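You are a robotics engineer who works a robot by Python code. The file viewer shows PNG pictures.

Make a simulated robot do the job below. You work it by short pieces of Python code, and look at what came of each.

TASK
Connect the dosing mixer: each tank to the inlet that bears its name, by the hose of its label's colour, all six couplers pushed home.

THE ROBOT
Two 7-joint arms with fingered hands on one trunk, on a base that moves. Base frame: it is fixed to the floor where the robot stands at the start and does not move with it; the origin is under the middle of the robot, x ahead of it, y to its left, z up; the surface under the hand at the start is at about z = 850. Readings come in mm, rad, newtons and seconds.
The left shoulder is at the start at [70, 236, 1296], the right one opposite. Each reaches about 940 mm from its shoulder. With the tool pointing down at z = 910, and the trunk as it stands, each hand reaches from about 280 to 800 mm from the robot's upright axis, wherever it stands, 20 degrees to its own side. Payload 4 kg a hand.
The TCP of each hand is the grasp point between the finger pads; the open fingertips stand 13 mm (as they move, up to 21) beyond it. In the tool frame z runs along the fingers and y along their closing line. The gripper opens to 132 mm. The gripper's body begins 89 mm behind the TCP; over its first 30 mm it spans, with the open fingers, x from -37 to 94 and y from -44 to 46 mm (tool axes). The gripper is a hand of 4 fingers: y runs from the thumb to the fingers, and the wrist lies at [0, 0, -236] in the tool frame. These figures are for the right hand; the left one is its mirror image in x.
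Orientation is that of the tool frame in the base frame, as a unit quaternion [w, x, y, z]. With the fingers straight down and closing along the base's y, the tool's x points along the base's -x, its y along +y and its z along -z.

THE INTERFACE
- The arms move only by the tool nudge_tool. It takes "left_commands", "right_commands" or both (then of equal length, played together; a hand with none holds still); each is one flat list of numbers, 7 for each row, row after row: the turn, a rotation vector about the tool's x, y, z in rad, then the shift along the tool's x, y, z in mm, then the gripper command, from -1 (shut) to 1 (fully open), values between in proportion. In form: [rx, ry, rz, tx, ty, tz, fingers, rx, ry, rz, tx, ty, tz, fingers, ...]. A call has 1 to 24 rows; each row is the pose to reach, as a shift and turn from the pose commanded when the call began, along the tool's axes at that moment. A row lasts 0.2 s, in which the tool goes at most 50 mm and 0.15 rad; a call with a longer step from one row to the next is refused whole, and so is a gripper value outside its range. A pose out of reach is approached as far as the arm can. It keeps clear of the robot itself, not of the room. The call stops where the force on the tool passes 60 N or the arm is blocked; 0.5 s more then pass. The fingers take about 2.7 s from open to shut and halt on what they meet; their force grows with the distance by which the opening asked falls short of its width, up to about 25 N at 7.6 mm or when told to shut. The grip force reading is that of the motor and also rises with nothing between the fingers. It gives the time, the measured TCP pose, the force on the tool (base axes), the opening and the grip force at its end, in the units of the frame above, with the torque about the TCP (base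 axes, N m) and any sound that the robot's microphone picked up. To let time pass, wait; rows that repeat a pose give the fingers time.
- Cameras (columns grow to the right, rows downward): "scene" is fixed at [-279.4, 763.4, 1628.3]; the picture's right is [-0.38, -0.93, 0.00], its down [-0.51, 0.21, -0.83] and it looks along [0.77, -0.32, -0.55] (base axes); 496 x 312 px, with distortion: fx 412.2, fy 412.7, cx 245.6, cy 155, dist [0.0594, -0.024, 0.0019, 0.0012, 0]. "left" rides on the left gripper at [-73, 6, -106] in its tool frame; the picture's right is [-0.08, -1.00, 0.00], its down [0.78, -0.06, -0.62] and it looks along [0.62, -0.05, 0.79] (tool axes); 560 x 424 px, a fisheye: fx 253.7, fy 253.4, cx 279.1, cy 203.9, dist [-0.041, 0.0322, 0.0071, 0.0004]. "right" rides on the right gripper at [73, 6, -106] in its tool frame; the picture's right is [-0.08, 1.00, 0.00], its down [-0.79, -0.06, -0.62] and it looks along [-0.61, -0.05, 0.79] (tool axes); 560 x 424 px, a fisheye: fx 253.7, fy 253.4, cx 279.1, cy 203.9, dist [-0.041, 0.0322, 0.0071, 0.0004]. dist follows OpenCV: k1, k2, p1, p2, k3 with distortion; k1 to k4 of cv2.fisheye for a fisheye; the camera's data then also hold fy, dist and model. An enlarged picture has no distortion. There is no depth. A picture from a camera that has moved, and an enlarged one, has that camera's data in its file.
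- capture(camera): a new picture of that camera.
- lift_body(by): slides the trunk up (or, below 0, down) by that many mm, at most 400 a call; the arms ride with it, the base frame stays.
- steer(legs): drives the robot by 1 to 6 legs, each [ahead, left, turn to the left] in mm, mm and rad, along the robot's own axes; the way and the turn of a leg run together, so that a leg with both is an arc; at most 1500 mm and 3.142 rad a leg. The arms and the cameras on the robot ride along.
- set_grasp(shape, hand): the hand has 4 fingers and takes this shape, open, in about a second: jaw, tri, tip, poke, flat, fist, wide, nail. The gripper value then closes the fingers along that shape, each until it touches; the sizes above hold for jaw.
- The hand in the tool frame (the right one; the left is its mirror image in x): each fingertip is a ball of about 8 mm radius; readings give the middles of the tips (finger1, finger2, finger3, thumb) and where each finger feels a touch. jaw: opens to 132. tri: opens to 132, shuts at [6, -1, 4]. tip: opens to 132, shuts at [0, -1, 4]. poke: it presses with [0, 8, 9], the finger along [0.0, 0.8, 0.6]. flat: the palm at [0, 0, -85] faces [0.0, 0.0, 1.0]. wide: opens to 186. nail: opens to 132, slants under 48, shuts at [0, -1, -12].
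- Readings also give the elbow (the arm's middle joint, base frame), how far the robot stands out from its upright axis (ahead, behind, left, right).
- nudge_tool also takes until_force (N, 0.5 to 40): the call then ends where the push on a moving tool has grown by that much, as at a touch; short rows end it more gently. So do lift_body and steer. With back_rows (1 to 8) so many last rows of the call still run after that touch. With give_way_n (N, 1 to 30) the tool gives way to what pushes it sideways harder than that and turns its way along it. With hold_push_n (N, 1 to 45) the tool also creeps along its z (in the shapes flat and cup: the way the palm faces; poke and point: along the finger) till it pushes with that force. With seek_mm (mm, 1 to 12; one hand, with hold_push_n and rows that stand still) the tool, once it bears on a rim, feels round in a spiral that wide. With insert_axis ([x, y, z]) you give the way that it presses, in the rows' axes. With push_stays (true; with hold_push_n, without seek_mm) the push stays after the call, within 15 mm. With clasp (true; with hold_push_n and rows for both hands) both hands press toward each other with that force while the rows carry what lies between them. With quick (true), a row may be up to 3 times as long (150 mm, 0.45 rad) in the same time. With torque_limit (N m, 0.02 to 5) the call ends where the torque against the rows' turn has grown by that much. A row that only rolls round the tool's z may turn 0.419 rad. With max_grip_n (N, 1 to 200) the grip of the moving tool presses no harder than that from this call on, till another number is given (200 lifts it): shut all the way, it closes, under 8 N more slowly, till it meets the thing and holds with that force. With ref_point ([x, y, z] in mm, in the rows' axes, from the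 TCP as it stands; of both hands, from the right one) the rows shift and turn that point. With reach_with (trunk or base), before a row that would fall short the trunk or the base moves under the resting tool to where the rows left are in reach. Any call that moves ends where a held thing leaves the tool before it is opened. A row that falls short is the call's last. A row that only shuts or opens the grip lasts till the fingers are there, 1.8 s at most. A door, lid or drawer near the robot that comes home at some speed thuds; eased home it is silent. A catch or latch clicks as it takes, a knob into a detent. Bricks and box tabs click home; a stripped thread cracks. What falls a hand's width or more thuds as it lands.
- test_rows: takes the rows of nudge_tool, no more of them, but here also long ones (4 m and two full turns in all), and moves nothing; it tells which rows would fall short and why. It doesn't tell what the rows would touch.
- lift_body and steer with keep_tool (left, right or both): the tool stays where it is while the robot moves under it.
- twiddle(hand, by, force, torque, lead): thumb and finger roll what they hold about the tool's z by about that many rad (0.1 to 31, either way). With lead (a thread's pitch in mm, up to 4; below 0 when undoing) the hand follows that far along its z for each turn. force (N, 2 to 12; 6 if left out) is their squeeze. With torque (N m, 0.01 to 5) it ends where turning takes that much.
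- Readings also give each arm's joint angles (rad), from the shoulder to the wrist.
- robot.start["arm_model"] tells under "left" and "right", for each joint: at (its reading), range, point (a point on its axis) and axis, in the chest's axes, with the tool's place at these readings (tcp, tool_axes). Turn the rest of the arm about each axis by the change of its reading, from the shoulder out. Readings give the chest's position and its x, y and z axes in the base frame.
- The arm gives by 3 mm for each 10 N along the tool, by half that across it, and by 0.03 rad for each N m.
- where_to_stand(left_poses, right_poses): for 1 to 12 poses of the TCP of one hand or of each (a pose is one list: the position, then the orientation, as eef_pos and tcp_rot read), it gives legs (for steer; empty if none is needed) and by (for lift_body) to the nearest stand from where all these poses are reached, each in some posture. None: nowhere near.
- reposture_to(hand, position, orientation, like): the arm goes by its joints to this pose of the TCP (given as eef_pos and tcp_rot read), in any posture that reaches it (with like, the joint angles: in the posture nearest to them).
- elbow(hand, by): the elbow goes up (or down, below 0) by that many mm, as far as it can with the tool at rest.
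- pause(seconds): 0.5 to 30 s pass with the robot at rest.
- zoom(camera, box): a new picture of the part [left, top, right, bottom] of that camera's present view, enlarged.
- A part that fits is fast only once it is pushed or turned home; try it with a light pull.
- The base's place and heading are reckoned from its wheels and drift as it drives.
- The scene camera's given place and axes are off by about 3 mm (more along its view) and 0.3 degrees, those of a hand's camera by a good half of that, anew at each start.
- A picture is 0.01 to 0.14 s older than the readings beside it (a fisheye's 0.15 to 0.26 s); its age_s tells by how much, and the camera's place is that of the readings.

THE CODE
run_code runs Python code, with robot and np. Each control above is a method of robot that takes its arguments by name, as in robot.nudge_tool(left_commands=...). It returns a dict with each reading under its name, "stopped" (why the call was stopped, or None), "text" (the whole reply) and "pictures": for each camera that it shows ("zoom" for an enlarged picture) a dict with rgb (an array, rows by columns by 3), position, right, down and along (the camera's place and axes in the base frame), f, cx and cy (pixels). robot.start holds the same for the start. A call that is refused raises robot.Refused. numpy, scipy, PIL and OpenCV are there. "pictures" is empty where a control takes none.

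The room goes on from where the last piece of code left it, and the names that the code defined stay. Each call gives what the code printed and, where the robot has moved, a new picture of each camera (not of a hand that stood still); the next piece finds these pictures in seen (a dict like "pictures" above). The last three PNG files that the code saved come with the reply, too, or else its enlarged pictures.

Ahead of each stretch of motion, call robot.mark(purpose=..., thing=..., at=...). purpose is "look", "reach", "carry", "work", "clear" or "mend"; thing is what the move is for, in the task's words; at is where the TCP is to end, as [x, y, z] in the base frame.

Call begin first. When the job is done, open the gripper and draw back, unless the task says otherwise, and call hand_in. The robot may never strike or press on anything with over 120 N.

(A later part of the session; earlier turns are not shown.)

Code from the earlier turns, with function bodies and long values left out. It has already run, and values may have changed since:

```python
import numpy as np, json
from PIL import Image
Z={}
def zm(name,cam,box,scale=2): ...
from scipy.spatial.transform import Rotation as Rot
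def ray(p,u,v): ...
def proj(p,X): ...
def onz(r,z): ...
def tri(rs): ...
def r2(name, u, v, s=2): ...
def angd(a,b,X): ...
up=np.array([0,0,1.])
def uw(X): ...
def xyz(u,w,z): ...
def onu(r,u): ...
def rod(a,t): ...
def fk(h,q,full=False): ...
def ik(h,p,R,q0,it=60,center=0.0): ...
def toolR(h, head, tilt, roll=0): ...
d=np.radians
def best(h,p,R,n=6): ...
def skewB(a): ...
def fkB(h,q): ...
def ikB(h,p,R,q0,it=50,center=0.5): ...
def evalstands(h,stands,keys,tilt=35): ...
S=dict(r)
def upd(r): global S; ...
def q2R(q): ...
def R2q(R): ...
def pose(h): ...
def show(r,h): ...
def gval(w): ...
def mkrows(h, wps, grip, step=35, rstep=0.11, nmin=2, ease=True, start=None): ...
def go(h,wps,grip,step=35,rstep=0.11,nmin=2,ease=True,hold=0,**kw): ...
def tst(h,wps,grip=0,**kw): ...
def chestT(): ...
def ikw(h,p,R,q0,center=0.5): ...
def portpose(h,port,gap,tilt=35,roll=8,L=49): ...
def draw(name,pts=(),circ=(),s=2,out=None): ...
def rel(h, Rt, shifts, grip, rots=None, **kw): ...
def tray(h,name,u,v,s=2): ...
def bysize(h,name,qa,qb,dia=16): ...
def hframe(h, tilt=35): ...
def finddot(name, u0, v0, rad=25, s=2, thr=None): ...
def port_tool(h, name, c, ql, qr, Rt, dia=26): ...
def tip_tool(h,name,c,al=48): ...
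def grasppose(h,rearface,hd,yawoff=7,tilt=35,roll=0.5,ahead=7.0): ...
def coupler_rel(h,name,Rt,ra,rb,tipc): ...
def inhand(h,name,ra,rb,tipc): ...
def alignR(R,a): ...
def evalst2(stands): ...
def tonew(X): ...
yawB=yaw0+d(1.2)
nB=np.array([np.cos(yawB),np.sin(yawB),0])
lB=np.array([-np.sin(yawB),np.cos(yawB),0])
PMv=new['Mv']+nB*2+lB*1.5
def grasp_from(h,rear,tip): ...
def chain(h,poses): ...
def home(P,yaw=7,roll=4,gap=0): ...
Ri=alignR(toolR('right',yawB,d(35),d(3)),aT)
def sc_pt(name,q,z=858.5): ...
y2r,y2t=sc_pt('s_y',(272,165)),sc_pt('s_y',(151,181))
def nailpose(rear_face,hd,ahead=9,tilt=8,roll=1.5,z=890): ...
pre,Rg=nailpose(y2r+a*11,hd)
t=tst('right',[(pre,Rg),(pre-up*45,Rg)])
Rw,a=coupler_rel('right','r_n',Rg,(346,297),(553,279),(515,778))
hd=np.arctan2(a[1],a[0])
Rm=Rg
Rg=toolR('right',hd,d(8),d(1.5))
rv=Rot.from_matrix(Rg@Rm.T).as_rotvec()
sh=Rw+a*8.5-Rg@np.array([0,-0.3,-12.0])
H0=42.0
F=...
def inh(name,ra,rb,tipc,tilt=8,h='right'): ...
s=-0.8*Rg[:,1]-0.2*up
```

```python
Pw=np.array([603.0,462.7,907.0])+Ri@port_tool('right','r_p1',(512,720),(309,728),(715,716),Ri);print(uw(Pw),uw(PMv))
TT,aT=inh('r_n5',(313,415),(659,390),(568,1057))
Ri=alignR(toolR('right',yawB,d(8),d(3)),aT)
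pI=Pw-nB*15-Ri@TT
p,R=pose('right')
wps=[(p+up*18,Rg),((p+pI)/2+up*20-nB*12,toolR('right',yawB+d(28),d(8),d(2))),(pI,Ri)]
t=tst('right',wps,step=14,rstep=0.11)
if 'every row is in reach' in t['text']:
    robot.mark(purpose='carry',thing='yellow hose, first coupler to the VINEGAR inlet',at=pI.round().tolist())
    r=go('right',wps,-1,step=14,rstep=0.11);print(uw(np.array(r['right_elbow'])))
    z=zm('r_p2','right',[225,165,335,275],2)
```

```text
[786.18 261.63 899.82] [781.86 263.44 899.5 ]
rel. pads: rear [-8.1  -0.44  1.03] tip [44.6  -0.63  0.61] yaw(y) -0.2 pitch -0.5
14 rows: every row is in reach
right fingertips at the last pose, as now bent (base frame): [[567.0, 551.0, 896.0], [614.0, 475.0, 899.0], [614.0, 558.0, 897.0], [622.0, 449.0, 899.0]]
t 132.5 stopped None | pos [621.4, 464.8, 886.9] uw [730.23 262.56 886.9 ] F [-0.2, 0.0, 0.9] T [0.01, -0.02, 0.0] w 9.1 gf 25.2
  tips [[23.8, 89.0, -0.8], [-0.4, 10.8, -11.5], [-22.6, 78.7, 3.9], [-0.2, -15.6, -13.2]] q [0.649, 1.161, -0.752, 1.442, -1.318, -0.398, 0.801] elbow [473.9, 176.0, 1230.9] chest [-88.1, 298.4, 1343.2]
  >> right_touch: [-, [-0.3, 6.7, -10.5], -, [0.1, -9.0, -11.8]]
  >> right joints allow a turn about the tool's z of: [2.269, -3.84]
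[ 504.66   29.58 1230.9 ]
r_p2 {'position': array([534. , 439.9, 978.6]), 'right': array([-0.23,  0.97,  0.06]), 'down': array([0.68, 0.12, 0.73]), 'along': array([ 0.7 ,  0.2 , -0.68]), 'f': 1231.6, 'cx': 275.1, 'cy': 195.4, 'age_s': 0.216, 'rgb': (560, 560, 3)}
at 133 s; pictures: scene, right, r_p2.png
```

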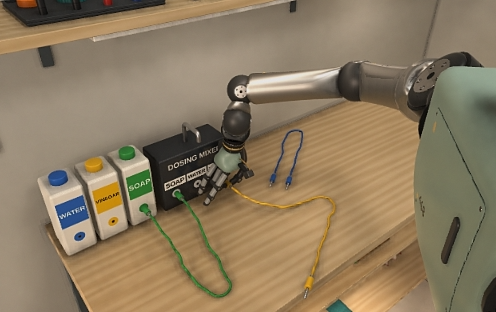

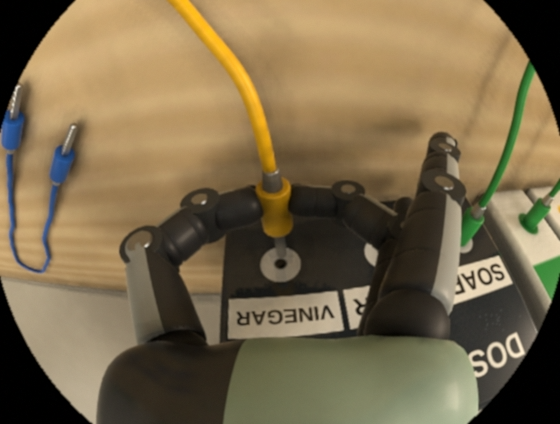

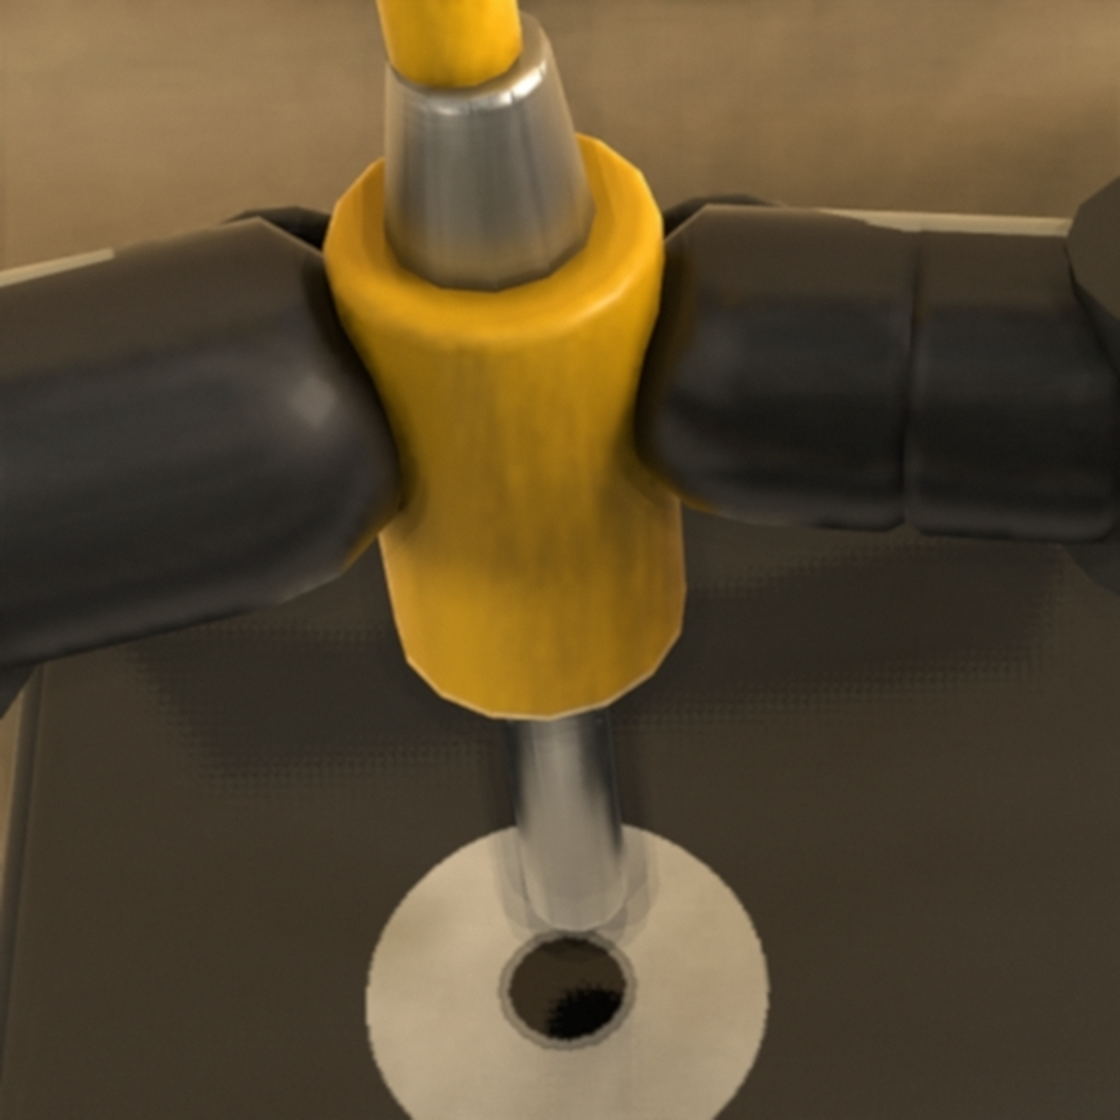

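```python
TT,aT=inh('r_p2',(323,255),(664,226),(574,895))
PT=port_tool('right','r_p2',(568,989),(365,1000),(769,982),Ri);e=uw(Ri@(PT-TT));print(e,uw(Ri@aT))
lat=xyz(0,e[1],e[2]);g=e[0]
if abs(e[1])<3 and abs(e[2])<3:
    robot.mark(purpose='work',thing='yellow hose, first coupler into the VINEGAR inlet',at=(pose('right')[0]+nB*25).round().tolist())
    ss=[3,7,g-4,g-2,g,g+2,g+4.5,g+7,g+9.5,g+11]
    r=rel('right',Ri,[lat*min(1,(i+1)/2)+nB*s for i,s in enumerate(ss)],-1,until_force=9)
    z=zm('r_p3','right',[225,165,335,275],2)
```

```text
rel. pads: rear [-8.   -0.15  0.58] tip [44.7  -0.27  0.62] yaw(y) -0.1 pitch 0.0
[14.65 -1.19 -2.28] [1.   0.   0.01]
t 134.8 stopped stopped in row 9 (right hand): the force on the tool changed by as much as was asked; the commanded pose now lies on the row's line, as far along as the tool got | pos [633.2, 468.4, 885.8] uw [742.57 262.55 885.8 ] F [-1.9, -1.8, 2.3] T [0.01, -0.08, -0.02] w 9.3 gf 24.8
  tips [[23.8, 89.0, -0.8], [-0.4, 10.8, -11.5], [-22.6, 78.7, 3.9], [0.1, -16.4, -14.4]] q [0.684, 1.131, -0.759, 1.361, -1.318, -0.401, 0.742] elbow [475.7, 188.3, 1231.0] chest [-88.8, 298.0, 1343.2]
  >> right_touch: [-, [0.1, 5.9, -10.4], -, [0.1, -8.6, -12.3]]
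  >> right joints allow a turn about the tool's z of: [2.269, -3.84]
  >> stopped in row 9 (right hand): the force on the tool changed by as much as was asked; the commanded pose now lies on the row's line, as far along as the tool got
r_p3 {'position': array([549.7, 444.5, 978.2]), 'right': array([-0.23,  0.97,  0.06]), 'down': array([0.67, 0.12, 0.73]), 'along': array([ 0.7 ,  0.21, -0.68]), 'f': 1231.6, 'cx': 275.1, 'cy': 195.4, 'age_s': 0.21, 'rgb': (560, 560, 3)}
at 135 s; pictures: scene, right, r_p3.png
```

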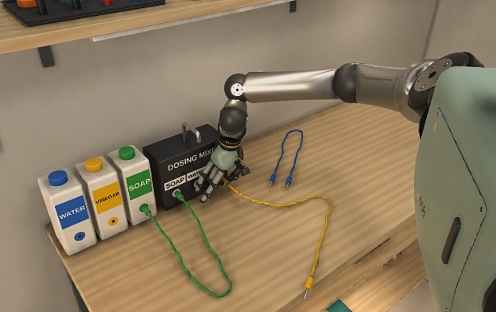

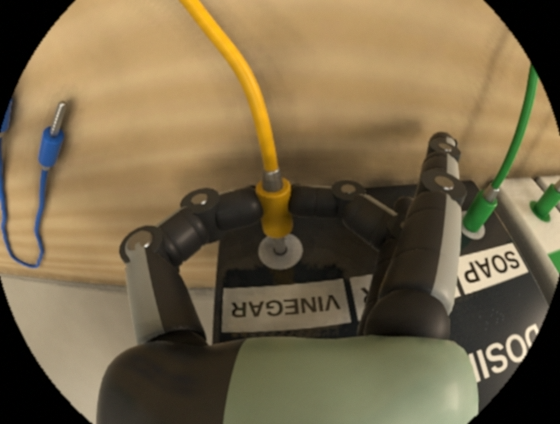

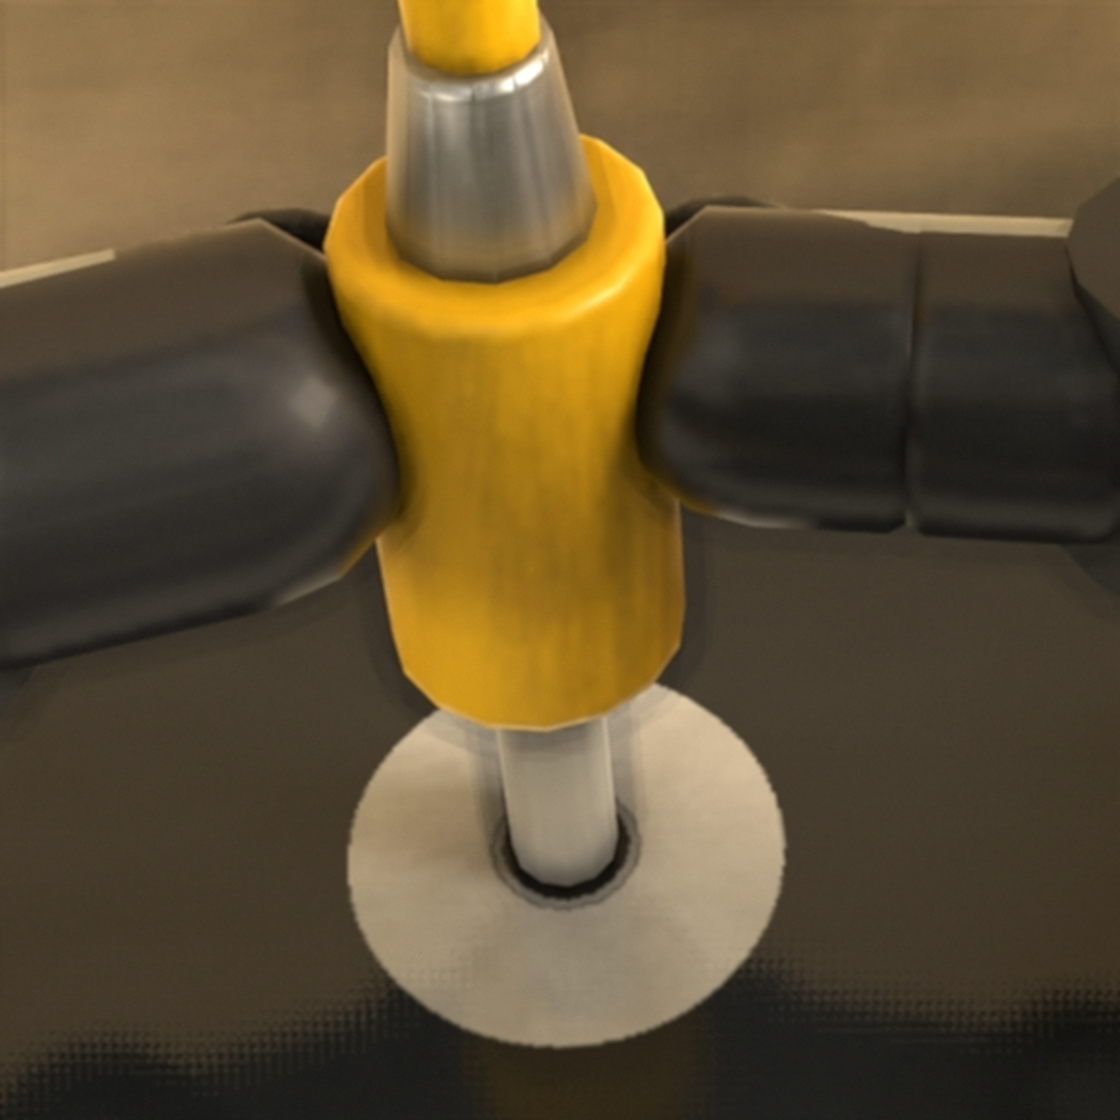

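```python
Rn=rod(up,d(4))@Ri;rv=Rot.from_matrix(Rn@Ri.T).as_rotvec();o=np.zeros(3)
b=-nB*1.2+up*1.8;b2=-nB*16.3+up*1.8
r=rel('right',Ri,[b,b,(b+b2)/2,b2,b2],[-1,gval(21),gval(21),gval(21),gval(21)],rots=[o,o,rv/2,rv,rv]);Ri=Rn
z=zm('r_p4','right',[225,165,335,275],2)
```

```text
t 137.1 stopped None | pos [621.7, 465.5, 885.8] uw [730.72 263.14 885.8 ] F [-0.2, 0.3, -0.3] T [0.0, 0.02, -0.05] w 21.6 gf 0.1
  tips [[23.1, 102.0, -11.9], [0.1, 19.0, -11.5], [-22.8, 102.4, -12.8], [0.1, -21.2, -12.4]] q [0.649, 1.166, -0.756, 1.44, -1.309, -0.384, 0.731] elbow [474.3, 171.8, 1230.9] chest [-88.1, 298.4, 1343.2]
  >> right joints allow a turn about the tool's z of: [2.269, -3.84]
r_p4 {'position': array([536.3, 435.2, 980. ]), 'right': array([-0.29,  0.96,  0.06]), 'down': array([0.67, 0.16, 0.73]), 'along': array([ 0.69,  0.25, -0.68]), 'f': 1231.6, 'cx': 275.1, 'cy': 195.4, 'age_s': 0.221, 'rgb': (560, 560, 3)}
at 137 s; pictures: scene, right, r_p4.png
```

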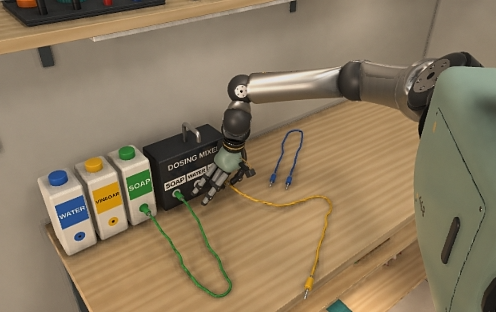

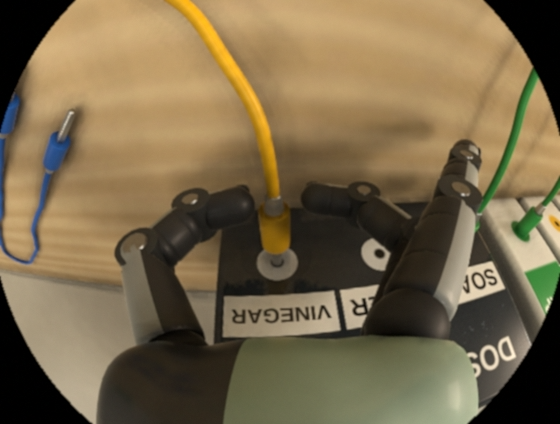

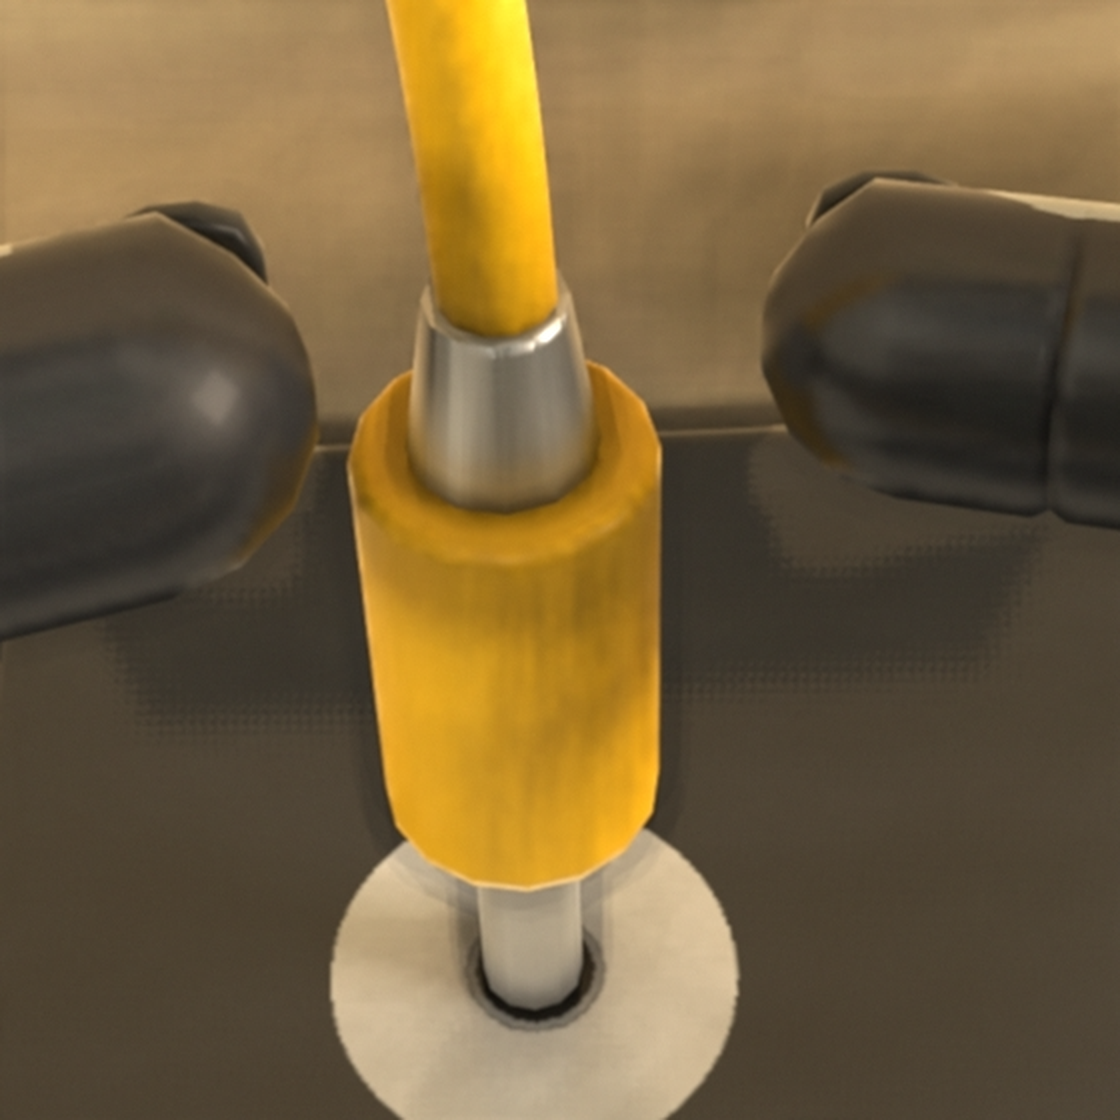

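```python
Rr=bysize('right','r_p4',(348,468),(662,448),15);pc=np.array([0,-0.3,-12.]);v=uw(Ri@(Rr-pc));print('rear face from pads',v)
o_,dd=tray('right','r_p4',535,968);print([ (s,uw(Ri@(o_+dd*((Rr@(Ri.T@nB)+s-o_@(Ri.T@nB))/(dd@(Ri.T@nB)))-Rr))) for s in (42,45,48)])
```

```text
rear face from pads [ 5.63 -0.21  1.09]
[(42, array([42.  ,  0.95,  2.82])), (45, array([45.  ,  1.03,  1.05])), (48, array([48.  ,  1.12, -0.72]))]
at 137 s; pictures: none, as the robot has not moved
```

```python
s=-nB*1.0+up*0.3
r=rel('right',Ri,[s,s,s],[gval(21),-1,-1])
z=zm('r_p5','right',[225,165,335,275],2)
if r['stopped'] is None and r['right_grasp_force']>10 and r['right_gripper_width']>2:
    r=rel('right',Ri,[nB*s+up*min(1.0,s*0.1)+lB*min(0.7,s*0.07) for s in (2,5,8.5,12,15.5,19,22,24.5,27,29,31,33,35)],-1,until_force=22)
    z=zm('r_p6','right',[225,165,335,275],2)
```

```text
t 138.7 stopped None | pos [619.6, 464.5, 886.2] uw [728.42 262.8  886.2 ] F [-1.4, 0.6, -0.3] T [0.01, 0.0, -0.04] w 4.0 gf 10.6
  tips [[23.0, 95.5, -7.2], [0.1, 5.5, -12.3], [-23.5, 95.8, -7.2], [0.9, -15.0, -12.6]] q [0.648, 1.168, -0.756, 1.443, -1.309, -0.384, 0.735] elbow [474.6, 172.8, 1235.3] chest [-88.2, 298.0, 1343.2]
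  >> left_mean force: [-0.38, -0.15, -0.07]
  >> right_mean force: [-0.1, -0.28, 0.19]
  >> right_touch: [-, [-1.1, 1.3, -12.3], -, [-3.2, -9.5, -12.1]]
  >> right joints allow a turn about the tool's z of: [2.269, -3.84]
r_p5 {'position': array([534.6, 433.6, 980.9]), 'right': array([-0.29,  0.96,  0.05]), 'down': array([0.67, 0.16, 0.73]), 'along': array([ 0.69,  0.25, -0.68]), 'f': 1231.6, 'cx': 275.1, 'cy': 195.4, 'age_s': 0.216, 'rgb': (560, 560, 3)}
t 141.8 stopped stopped in row 13 (right hand): the force on the tool changed by as much as was asked; the commanded pose now lies on the row's line, as far along as the tool got | pos [638.0, 472.2, 886.1] uw [748.27 264.78 886.1 ] F [-6.3, -2.2, 0.1] T [0.04, -0.05, -0.09] w 1.9 gf 24.9
  tips [[23.1, 77.8, 4.3], [0.1, 5.5, -12.3], [-22.7, 77.9, 4.3], [0.5, -12.9, -12.9]] q [0.705, 1.121, -0.764, 1.325, -1.325, -0.389, 0.656] elbow [473.9, 189.8, 1228.7] chest [-90.3, 297.2, 1342.6]
  >> right_touch: [-, [0.5, 0.7, -12.1], -, [-2.7, -8.2, -13.2]]
  >> right joints allow a turn about the tool's z of: [2.443, -3.84]
  >> heard: snap
  >> stopped in row 13 (right hand): the force on the tool changed by as much as was asked; the commanded pose now lies on the row's line, as far along as the tool got
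r_p6 {'position': array([555.8, 441.2, 981.6]), 'right': array([-0.29,  0.96,  0.05]), 'down': array([0.67, 0.16, 0.72]), 'along': array([ 0.68,  0.24, -0.69]), 'f': 1231.6, 'cx': 275.1, 'cy': 195.4, 'age_s': 0.208, 'rgb': (560, 560, 3)}
at 142 s; pictures: scene, right, r_p5.png, r_p6.png
```

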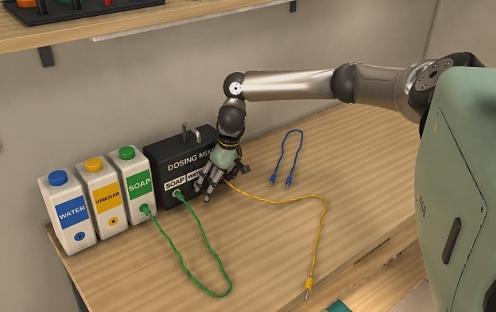

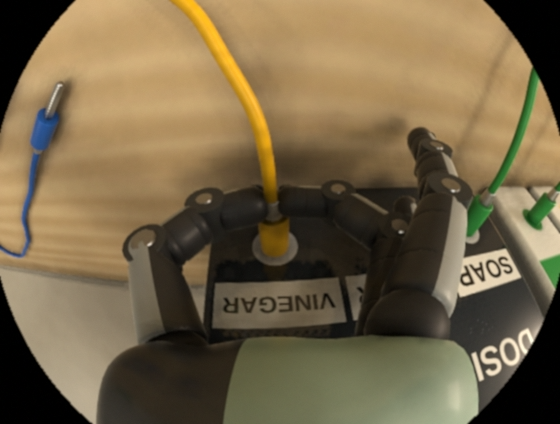

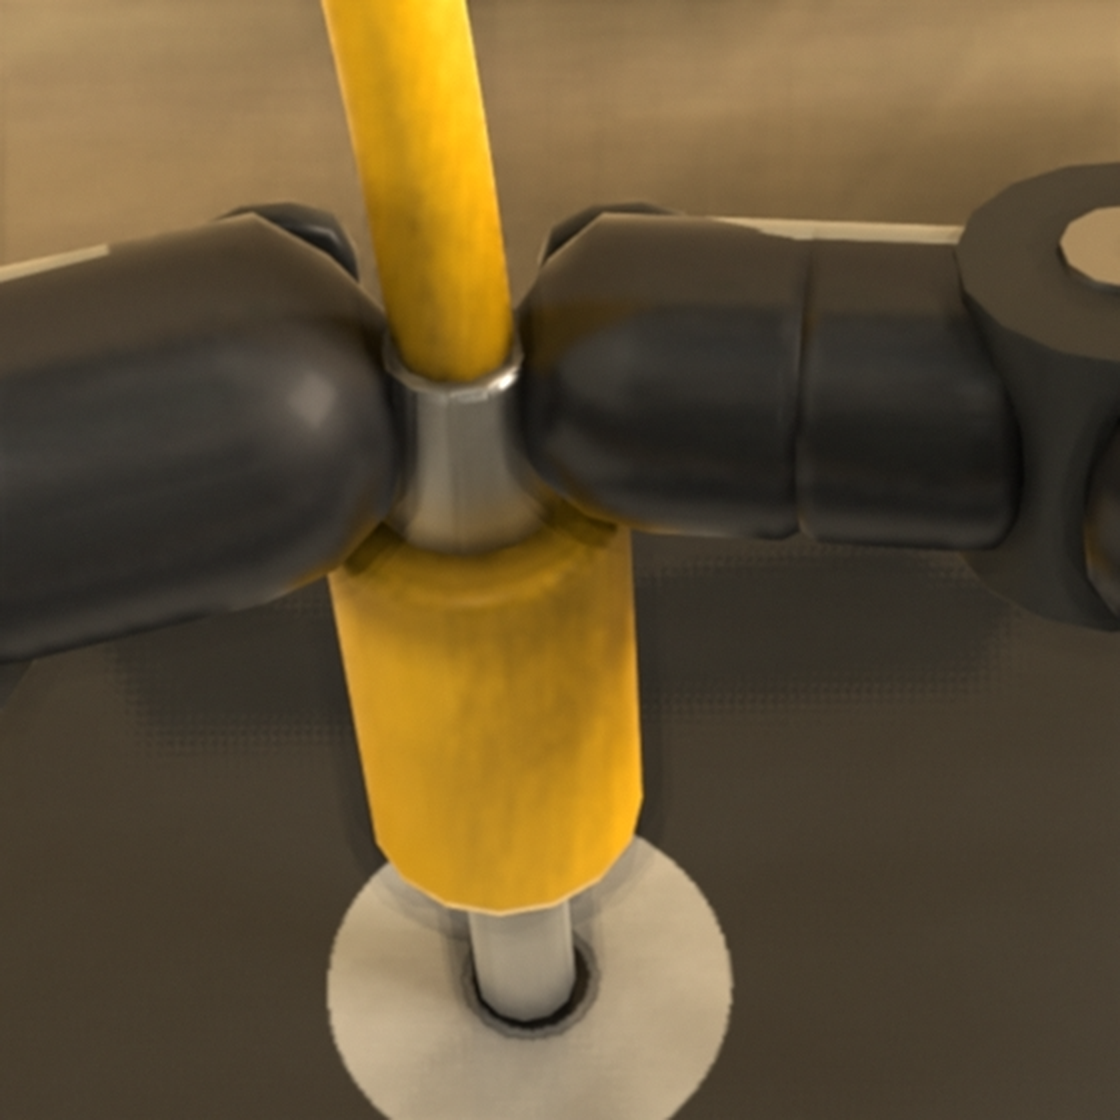

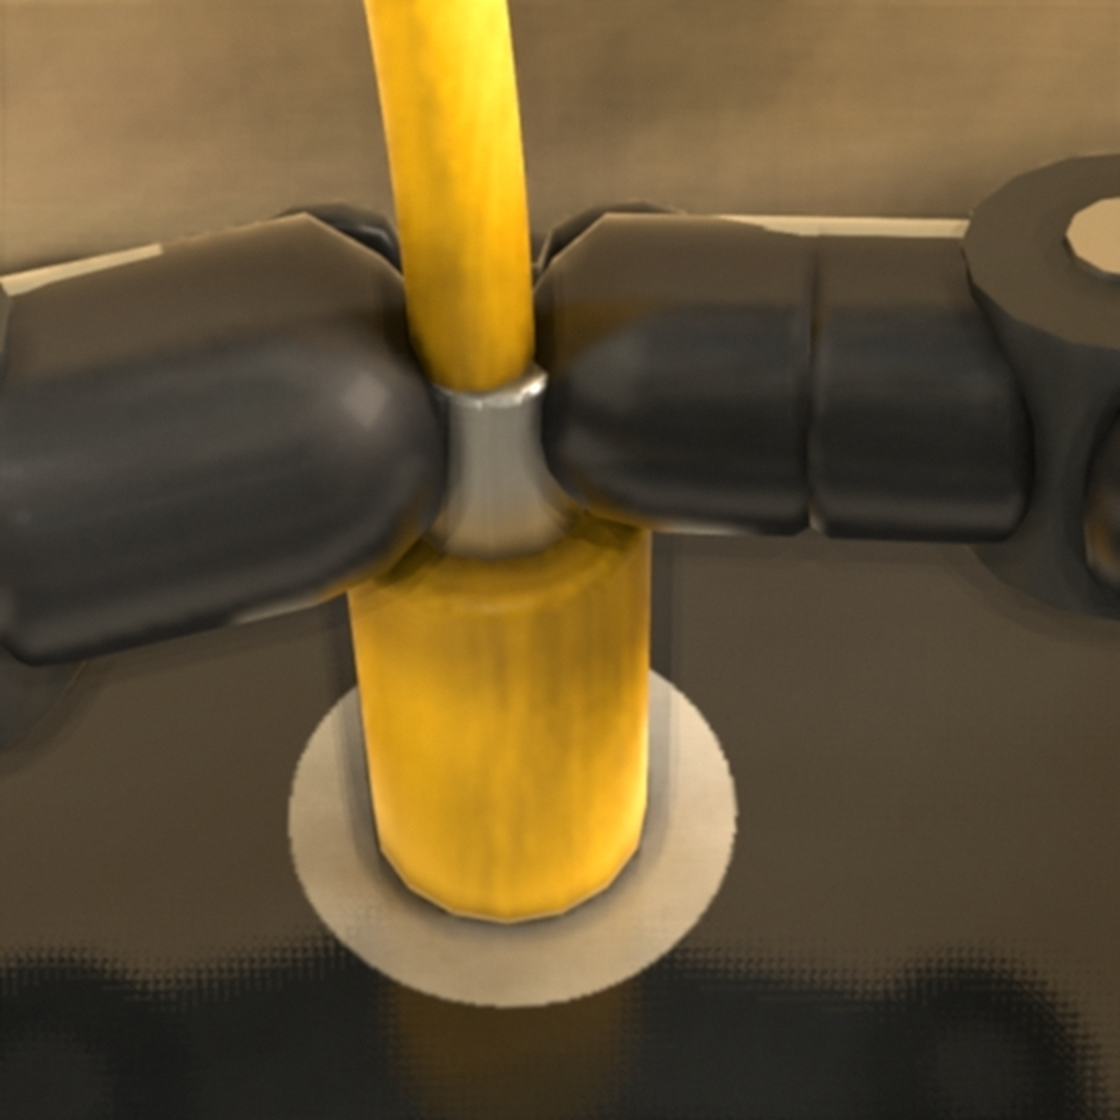

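```python
r=rel('right',Ri,[-nB*s for s in (3,6,8,8)],-1)
z=zm('r_p6','right',[225,165,335,275],2)
z=zm('s_y1','scene',[270,260,353,312],2)
```

```text
t 142.7 stopped None | pos [638.1, 470.7, 887.4] uw [747.93 263.31 887.4 ] F [8.4, 3.8, -1.1] T [0.0, 0.07, 0.02] w 1.7 gf 25.3
  tips [[23.1, 77.8, 4.3], [0.1, 5.5, -12.3], [-22.7, 77.9, 4.3], [0.5, -12.9, -12.9]] q [0.684, 1.141, -0.756, 1.365, -1.309, -0.384, 0.674] elbow [473.1, 185.6, 1231.8] chest [-85.3, 299.3, 1344.0]
  >> right_touch: [-, [-0.4, 0.3, -12.5], -, [-3.1, -6.8, -13.6]]
  >> right joints allow a turn about the tool's z of: [2.443, -3.84]
r_p6 {'position': array([554.6, 438.6, 980.3]), 'right': array([-0.29,  0.96,  0.06]), 'down': array([0.67, 0.15, 0.73]), 'along': array([ 0.69,  0.25, -0.68]), 'f': 1231.6, 'cx': 275.1, 'cy': 195.4, 'age_s': 0.189, 'rgb': (560, 560, 3)}
s_y1 {'position': array([-279.4,  763.4, 1628.3]), 'right': array([-0.38, -0.93,  0.  ]), 'down': array([-0.51,  0.21, -0.83]), 'along': array([ 0.77, -0.32, -0.55]), 'f': 2486.2, 'cx': -145.6, 'cy': -625.7, 'age_s': 0.093, 'rgb': (312, 496, 3)}
at 143 s; pictures: scene, r_p6.png, s_y1.png
```

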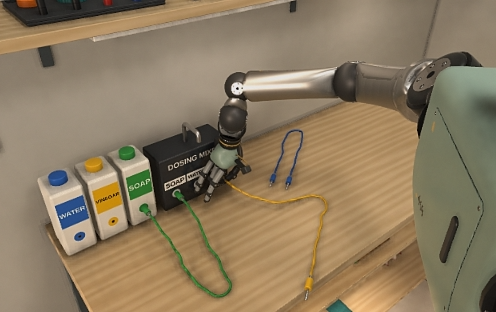

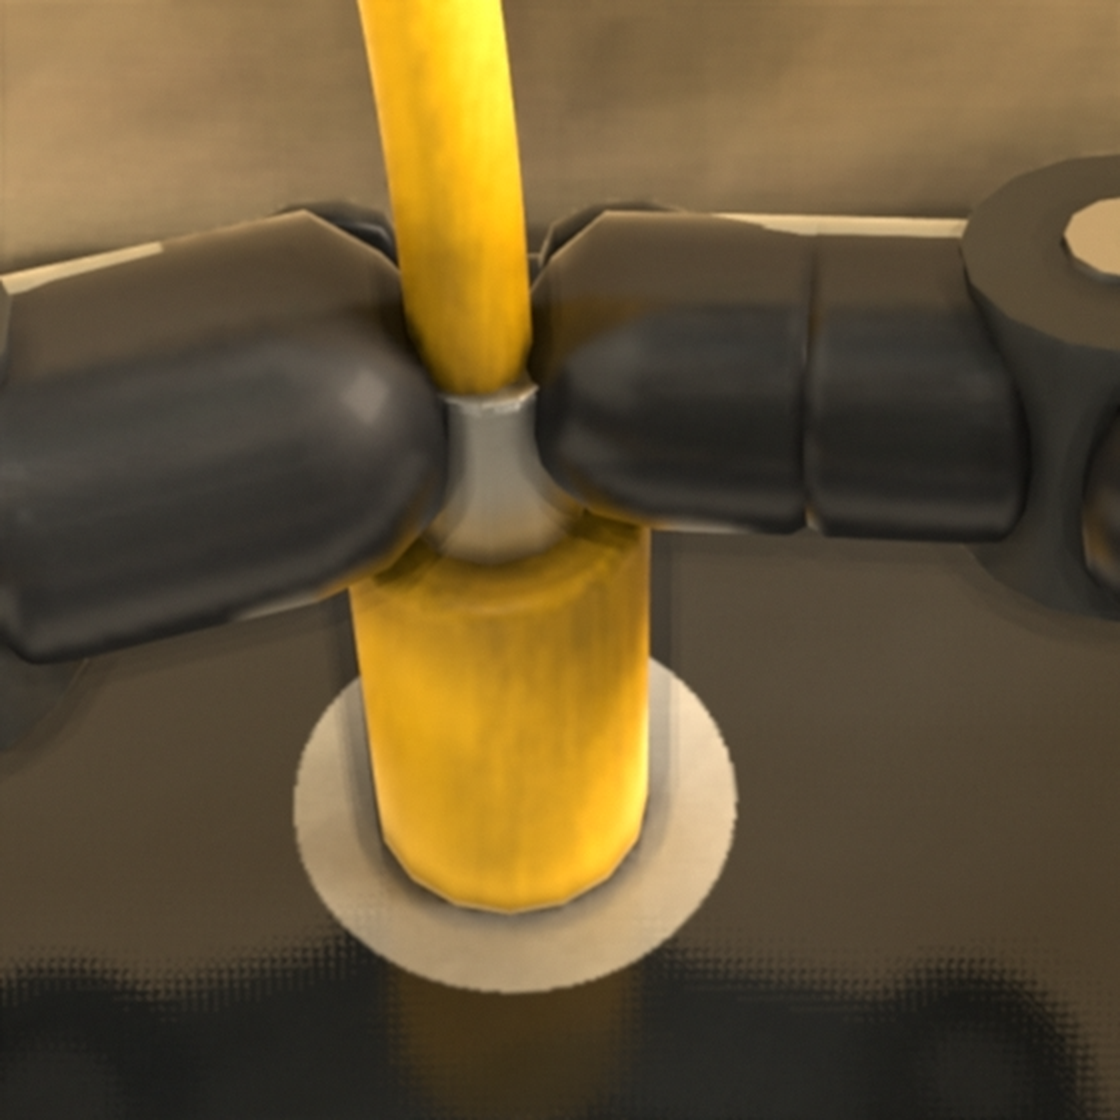

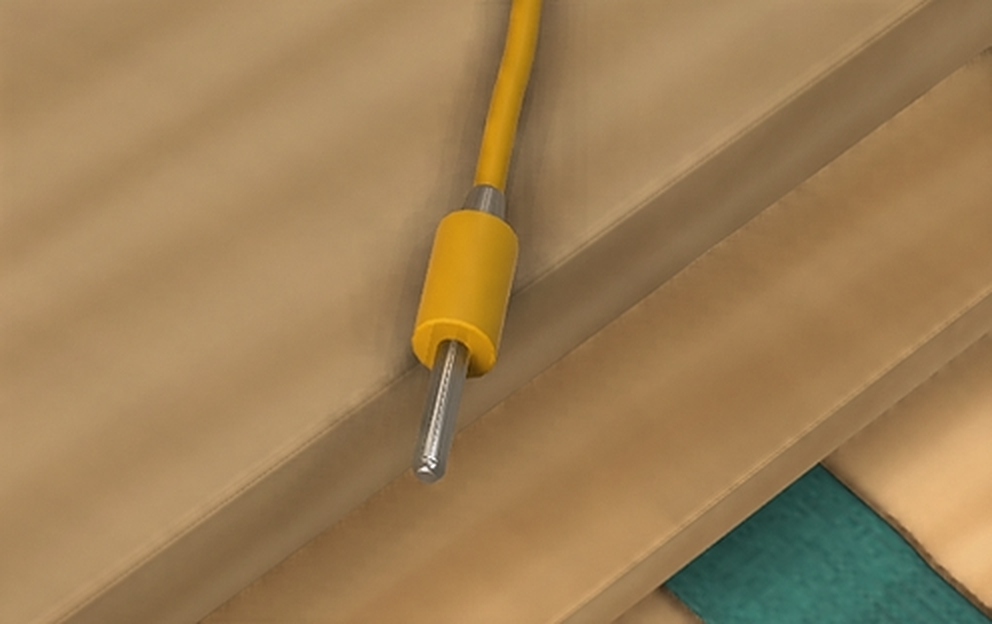

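```python
p,R=pose('right'); print(p,uw(p)); print(R); print(Ri)
```

```text
[638.1 470.7 887.4] [747.93 263.31 887.4 ]
[[-0.92 -0.36  0.13]
 [-0.35  0.93  0.1 ]
 [-0.16  0.05 -0.99]]
[[-0.92 -0.36  0.12]
 [-0.35  0.93  0.1 ]
 [-0.15  0.05 -0.99]]
at 143 s; pictures: none, as the robot has not moved
```

```python
print(Z['s_y1'].keys(), {k:v for k,v in Z['s_y1'].items() if k!='rgb'})
for q in [(489,188),(454,348),(428,470)]:
    print(uw(sc_pt('s_y1',q)))
z=zm('s_all','scene',[0,0,496,312],2)
import shutil
im=Image.fromarray(Z['s_y1']['rgb']); im.resize((im.width*2,im.height*2),Image.LANCZOS).save('s_y1b.png')
```

```text
dict_keys(['position', 'right', 'down', 'along', 'f', 'cx', 'cy', 'age_s', 'rgb']) {'position': array([-279.4,  763.4, 1628.3]), 'right': array([-0.38, -0.93,  0.  ]), 'down': array([-0.51,  0.21, -0.83]), 'along': array([ 0.77, -0.32, -0.55]), 'f': 2486.2, 'cx': -145.6, 'cy': -625.7, 'age_s': 0.093}
[362.77 284.82 858.5 ]
[339.82 317.47 858.5 ]
[323.22 340.86 858.5 ]
s_all {'position': array([-279.4,  763.4, 1628.3]), 'right': array([-0.38, -0.93,  0.  ]), 'down': array([-0.51,  0.21, -0.83]), 'along': array([ 0.77, -0.32, -0.55]), 'f': 415.4, 'cx': 246.1, 'cy': 155.1, 'age_s': 0.093, 'rgb': (312, 496, 3)}
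at 143 s; pictures: s_all.png, s_y1b.png
```

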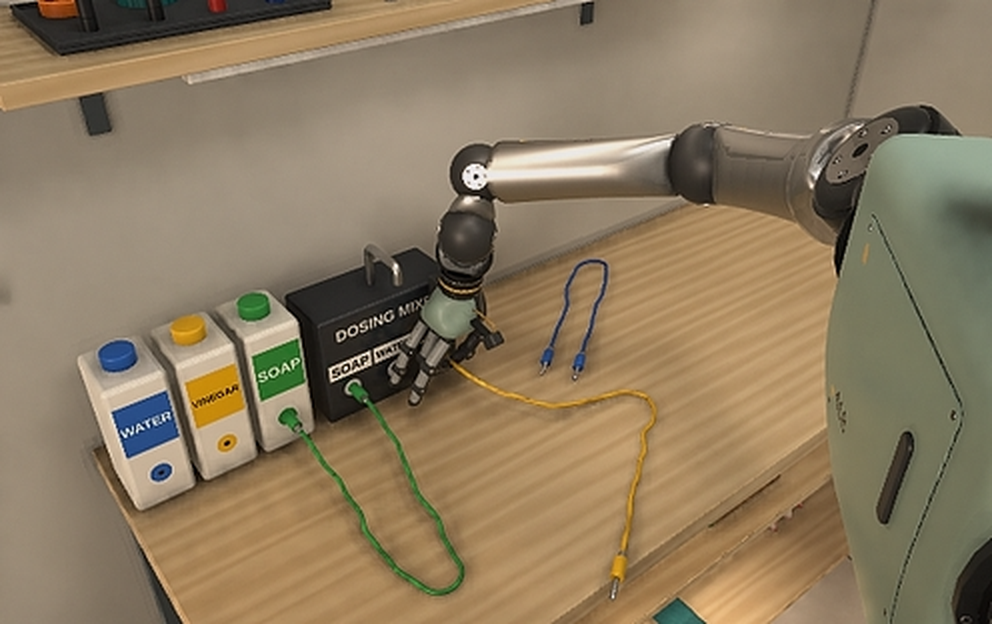

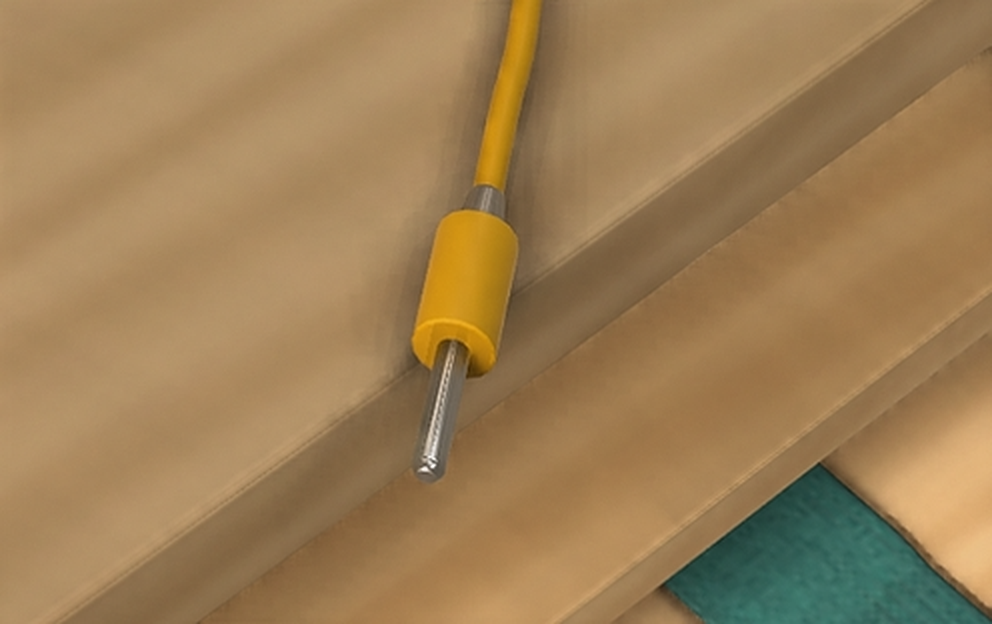

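```python
e1=sc_pt('s_y1',(520,285),851);e2=sc_pt('s_y1',(100,557),851);e3=sc_pt('s_y1',(900,15),851);print(uw(e1),uw(e2),uw(e3))
cr,ff,tp=[sc_pt('s_y1',q) for q in [(489,188),(454,348),(428,470)]]
a=(tp-cr);a/=np.linalg.norm(a);hd=np.arctan2(a[1],a[0]);print(np.degrees(hd-yawB))
y1r=ff-a*28
pre,Rg=nailpose(y1r,hd,roll=2.5);print(pre,uw(pre))
p,R=pose('right')
p1=p+nB*(-8)+up*45
mid=xyz(560,300,945);Rm=toolR('right',yawB+d(55),d(8),d(2.5))
m2=xyz(390,300,925);Rm2=toolR('right',hd-d(12),d(8),d(2.5))
r=tst('right',[(p1,R),(mid,Rm),(m2,Rm2),(pre,Rg)],gval(27),step=40,rstep=0.13)
```

```text
[346.45 292.   851.  ] [350.36 397.11 851.  ] [346.76 181.18 851.  ]
125.20848577806905
[244.78 391.22 890.  ] [348.57 302.44 890.  ]
20 rows: every row is in reach
right fingertips at the last pose, as now bent (base frame): [[210.0, 313.0, 888.0], [238.0, 384.0, 904.0], [174.0, 341.0, 894.0], [250.0, 399.0, 904.0]]
at 143 s; pictures: scene
```

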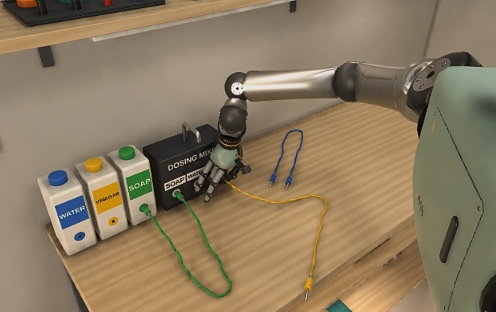

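```python
robot.mark(purpose='clear',thing='yellow coupler in the mixer VINEGAR inlet',at=[float(x) for x in p1])
r=rel('right',Ri,[nB*4.5,nB*4.5],[-1,gval(27)])
p,R=pose('right')
robot.mark(purpose='reach',thing='free coupler of the yellow hose',at=[float(x) for x in pre])
r=go('right',[(p+nB*(-6)+up*40,R),(mid,Rm),(m2,Rm2),(pre,Rg)],gval(27),step=40,rstep=0.13)
zm('r_n','right',[220,110,340,250],2)
```

```text
t 144.1 stopped None | pos [638.1, 470.5, 887.7] uw [747.87 263.12 887.7 ] F [0.4, -1.0, 0.2] T [0.01, 0.0, 0.03] w 28.2 gf 0.0
  tips [[23.0, 101.8, -11.5], [-0.5, 22.3, -10.8], [-23.5, 103.0, -12.5], [-1.0, -23.3, -12.5]] q [0.691, 1.134, -0.759, 1.349, -1.314, -0.384, 0.661] elbow [473.8, 185.4, 1229.2] chest [-87.8, 297.6, 1343.2]
  >> right joints allow a turn about the tool's z of: [2.443, -3.84]
t 148.5 stopped None | pos [244.0, 394.1, 891.2] uw [348.67 305.42 891.2 ] F [-0.1, -0.6, 0.2] T [0.05, -0.02, 0.02] w 27.3 gf 0.2
  tips [[22.6, 103.3, -11.6], [0.1, 20.7, -11.6], [-23.5, 103.0, -12.5], [-1.0, -23.3, -12.5]] q [0.62, 1.196, -1.169, 2.447, -1.347, -0.504, -0.36] elbow [468.6, 161.4, 1230.5] chest [-89.0, 297.8, 1345.1]
  >> right joints allow a turn about the tool's z of: [3.316, -2.618]
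r_n {'position': array([310.8, 338.9, 985.4]), 'right': array([-0.67, -0.74,  0.05]), 'down': array([-0.49,  0.5 ,  0.71]), 'along': array([-0.55,  0.45, -0.7 ]), 'f': 952.9, 'cx': 276.0, 'cy': 380.5, 'age_s': 0.207, 'rgb': (560, 560, 3)}
at 149 s; pictures: scene, right, r_n.png
```

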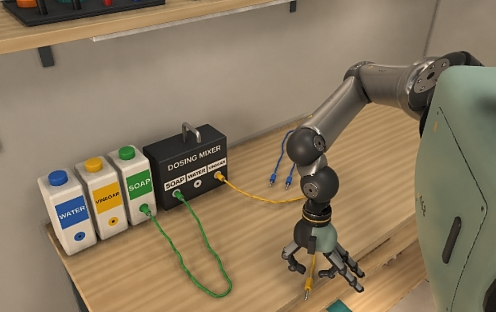

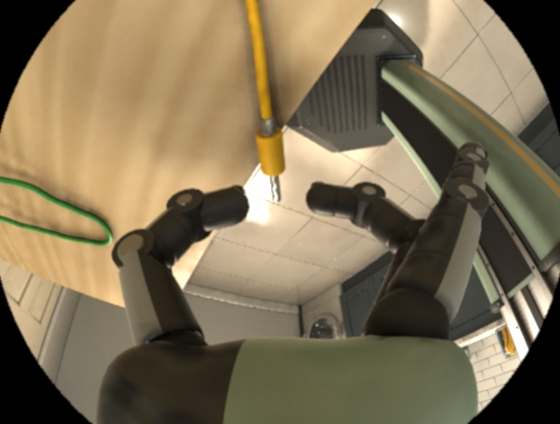

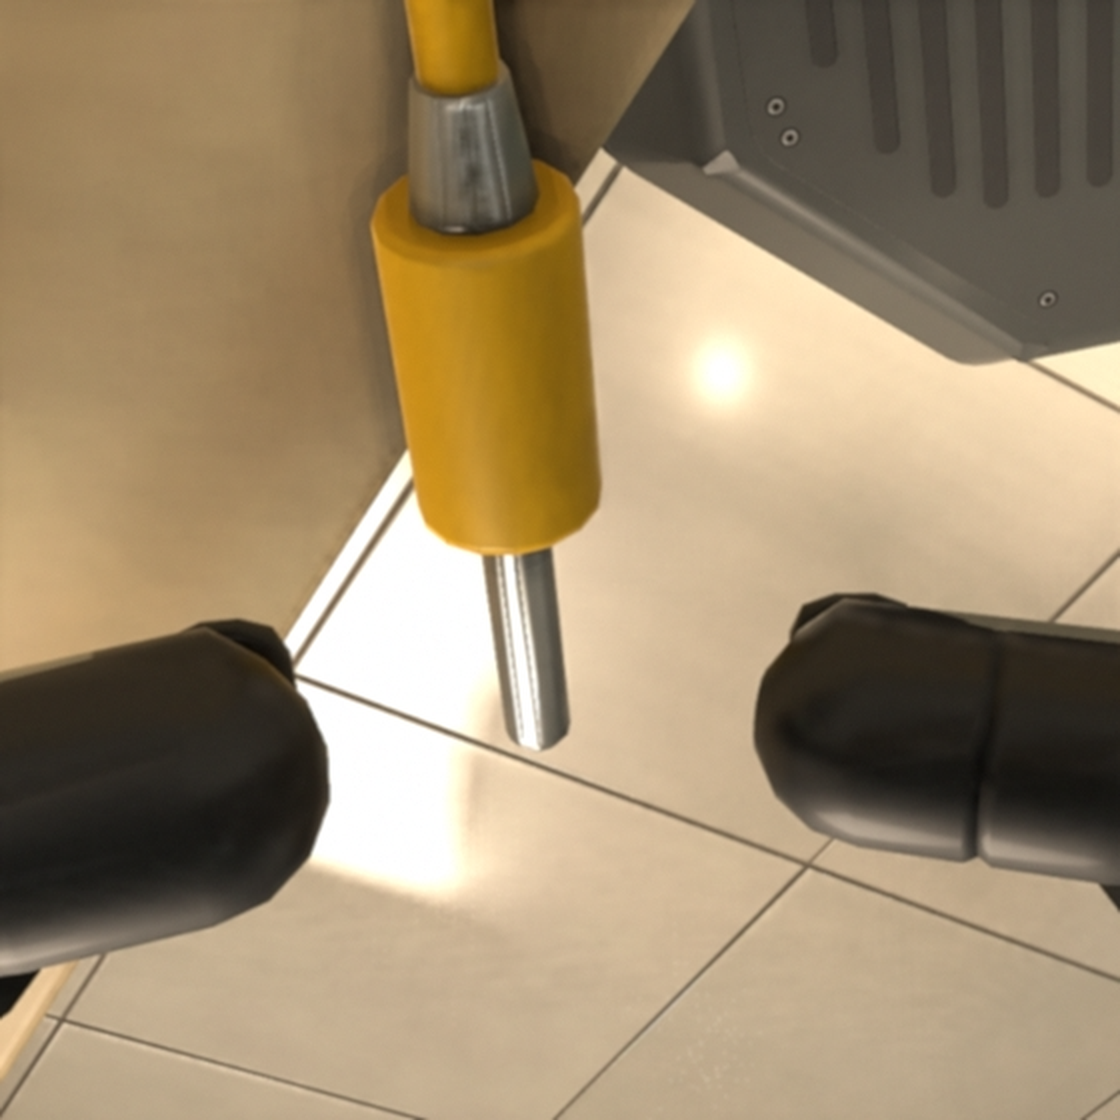

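```python
Rw,a=coupler_rel('right','r_n',Rg,(372,230),(580,197),(540,727))
print('hd',np.degrees(hd), 'measured',np.degrees(np.arctan2(a[1],a[0])))
sh=Rw+a*8.5-Rg@np.array([0,-0.3,-12]);print(sh)
left=np.cross(up,a)
for q in [(693,0),(604,148),(410,450),(286,637)]:
    o,dd=tray('right','r_n',*q);o=Rg@o;dd=Rg@dd;E=o+dd*(Rw[2]-7.5-o[2])/dd[2]
    print('edge: ahead',(E-Rw)@a,'left',(E-Rw)@left)
tips=np.array(S['right_fingertips']);print((Rg@tips.T).T)
```

```text
rear rel [ 10.48  -6.82 -30.24] len 52.01832474093411 heading 142.6332678413855 abs z 860.9624178628394
hd 142.2282230349703 measured 142.6332678413855
[  1.91  -1.28 -42.1 ]
edge: ahead -10.40038774432907 left 16.659249153517408
edge: ahead 0.041372529016451866 left 9.736175921139715
edge: ahead 25.421758422578232 left -8.20415079472187
edge: ahead 44.74439295565904 left -22.242998231069592
[[-44.02 -95.99  12.84]
 [-11.01 -17.    12.37]
 [-79.63 -67.61  20.13]
 [ 15.18  18.37  11.49]]
at 149 s; pictures: none, as the robot has not moved
```

```python
s0=sh.copy();s0[2]=0;s0=s0-left*0.5
robot.mark(purpose='reach',thing='free coupler of the yellow hose',at=[float(x) for x in (pose('right')[0]+s0)[:2]]+[847.5])
zs=[5,12,19,26,32,36,38.5,40,41.2,42.4,43.6,44.8,46]
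r=rel('right',Rg,[s0*min(1,(i+1)/3)-up*z for i,z in enumerate(zs)],gval(27),until_force=2.5)
zm('r_n2','right',[225,150,335,260],2)
```

```text
t 151.8 stopped stopped in row 12 (right hand): the force on the tool changed by as much as was asked; the commanded pose now lies on the row's line, as far along as the tool got | pos [248.0, 392.5, 848.2] uw [352.02 302.72 848.2 ] F [0.1, 1.1, 0.9] T [0.03, -0.01, 0.0] w 27.6 gf 0.0
  tips [[22.6, 103.3, -11.6], [0.1, 20.7, -11.6], [-23.5, 103.0, -12.5], [-1.0, -23.3, -12.5]] q [0.527, 1.182, -1.201, 2.332, -1.206, -0.578, -0.525] elbow [461.2, 153.7, 1213.8] chest [-89.1, 297.8, 1345.1]
  >> right_touch: [-, -, -, [5.4, -20.2, -4.1]]
  >> right joints allow a turn about the tool's z of: [3.491, -2.443]
  >> stopped in row 12 (right hand): the force on the tool changed by as much as was asked; the commanded pose now lies on the row's line, as far along as the tool got
r_n2 {'position': array([314.3, 337.8, 943. ]), 'right': array([-0.67, -0.74,  0.05]), 'down': array([-0.49,  0.5 ,  0.71]), 'along': array([-0.55,  0.46, -0.7 ]), 'f': 1244.0, 'cx': 275.1, 'cy': 274.2, 'age_s': 0.192, 'rgb': (560, 560, 3)}
at 152 s; pictures: scene, right, r_n2.png
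```

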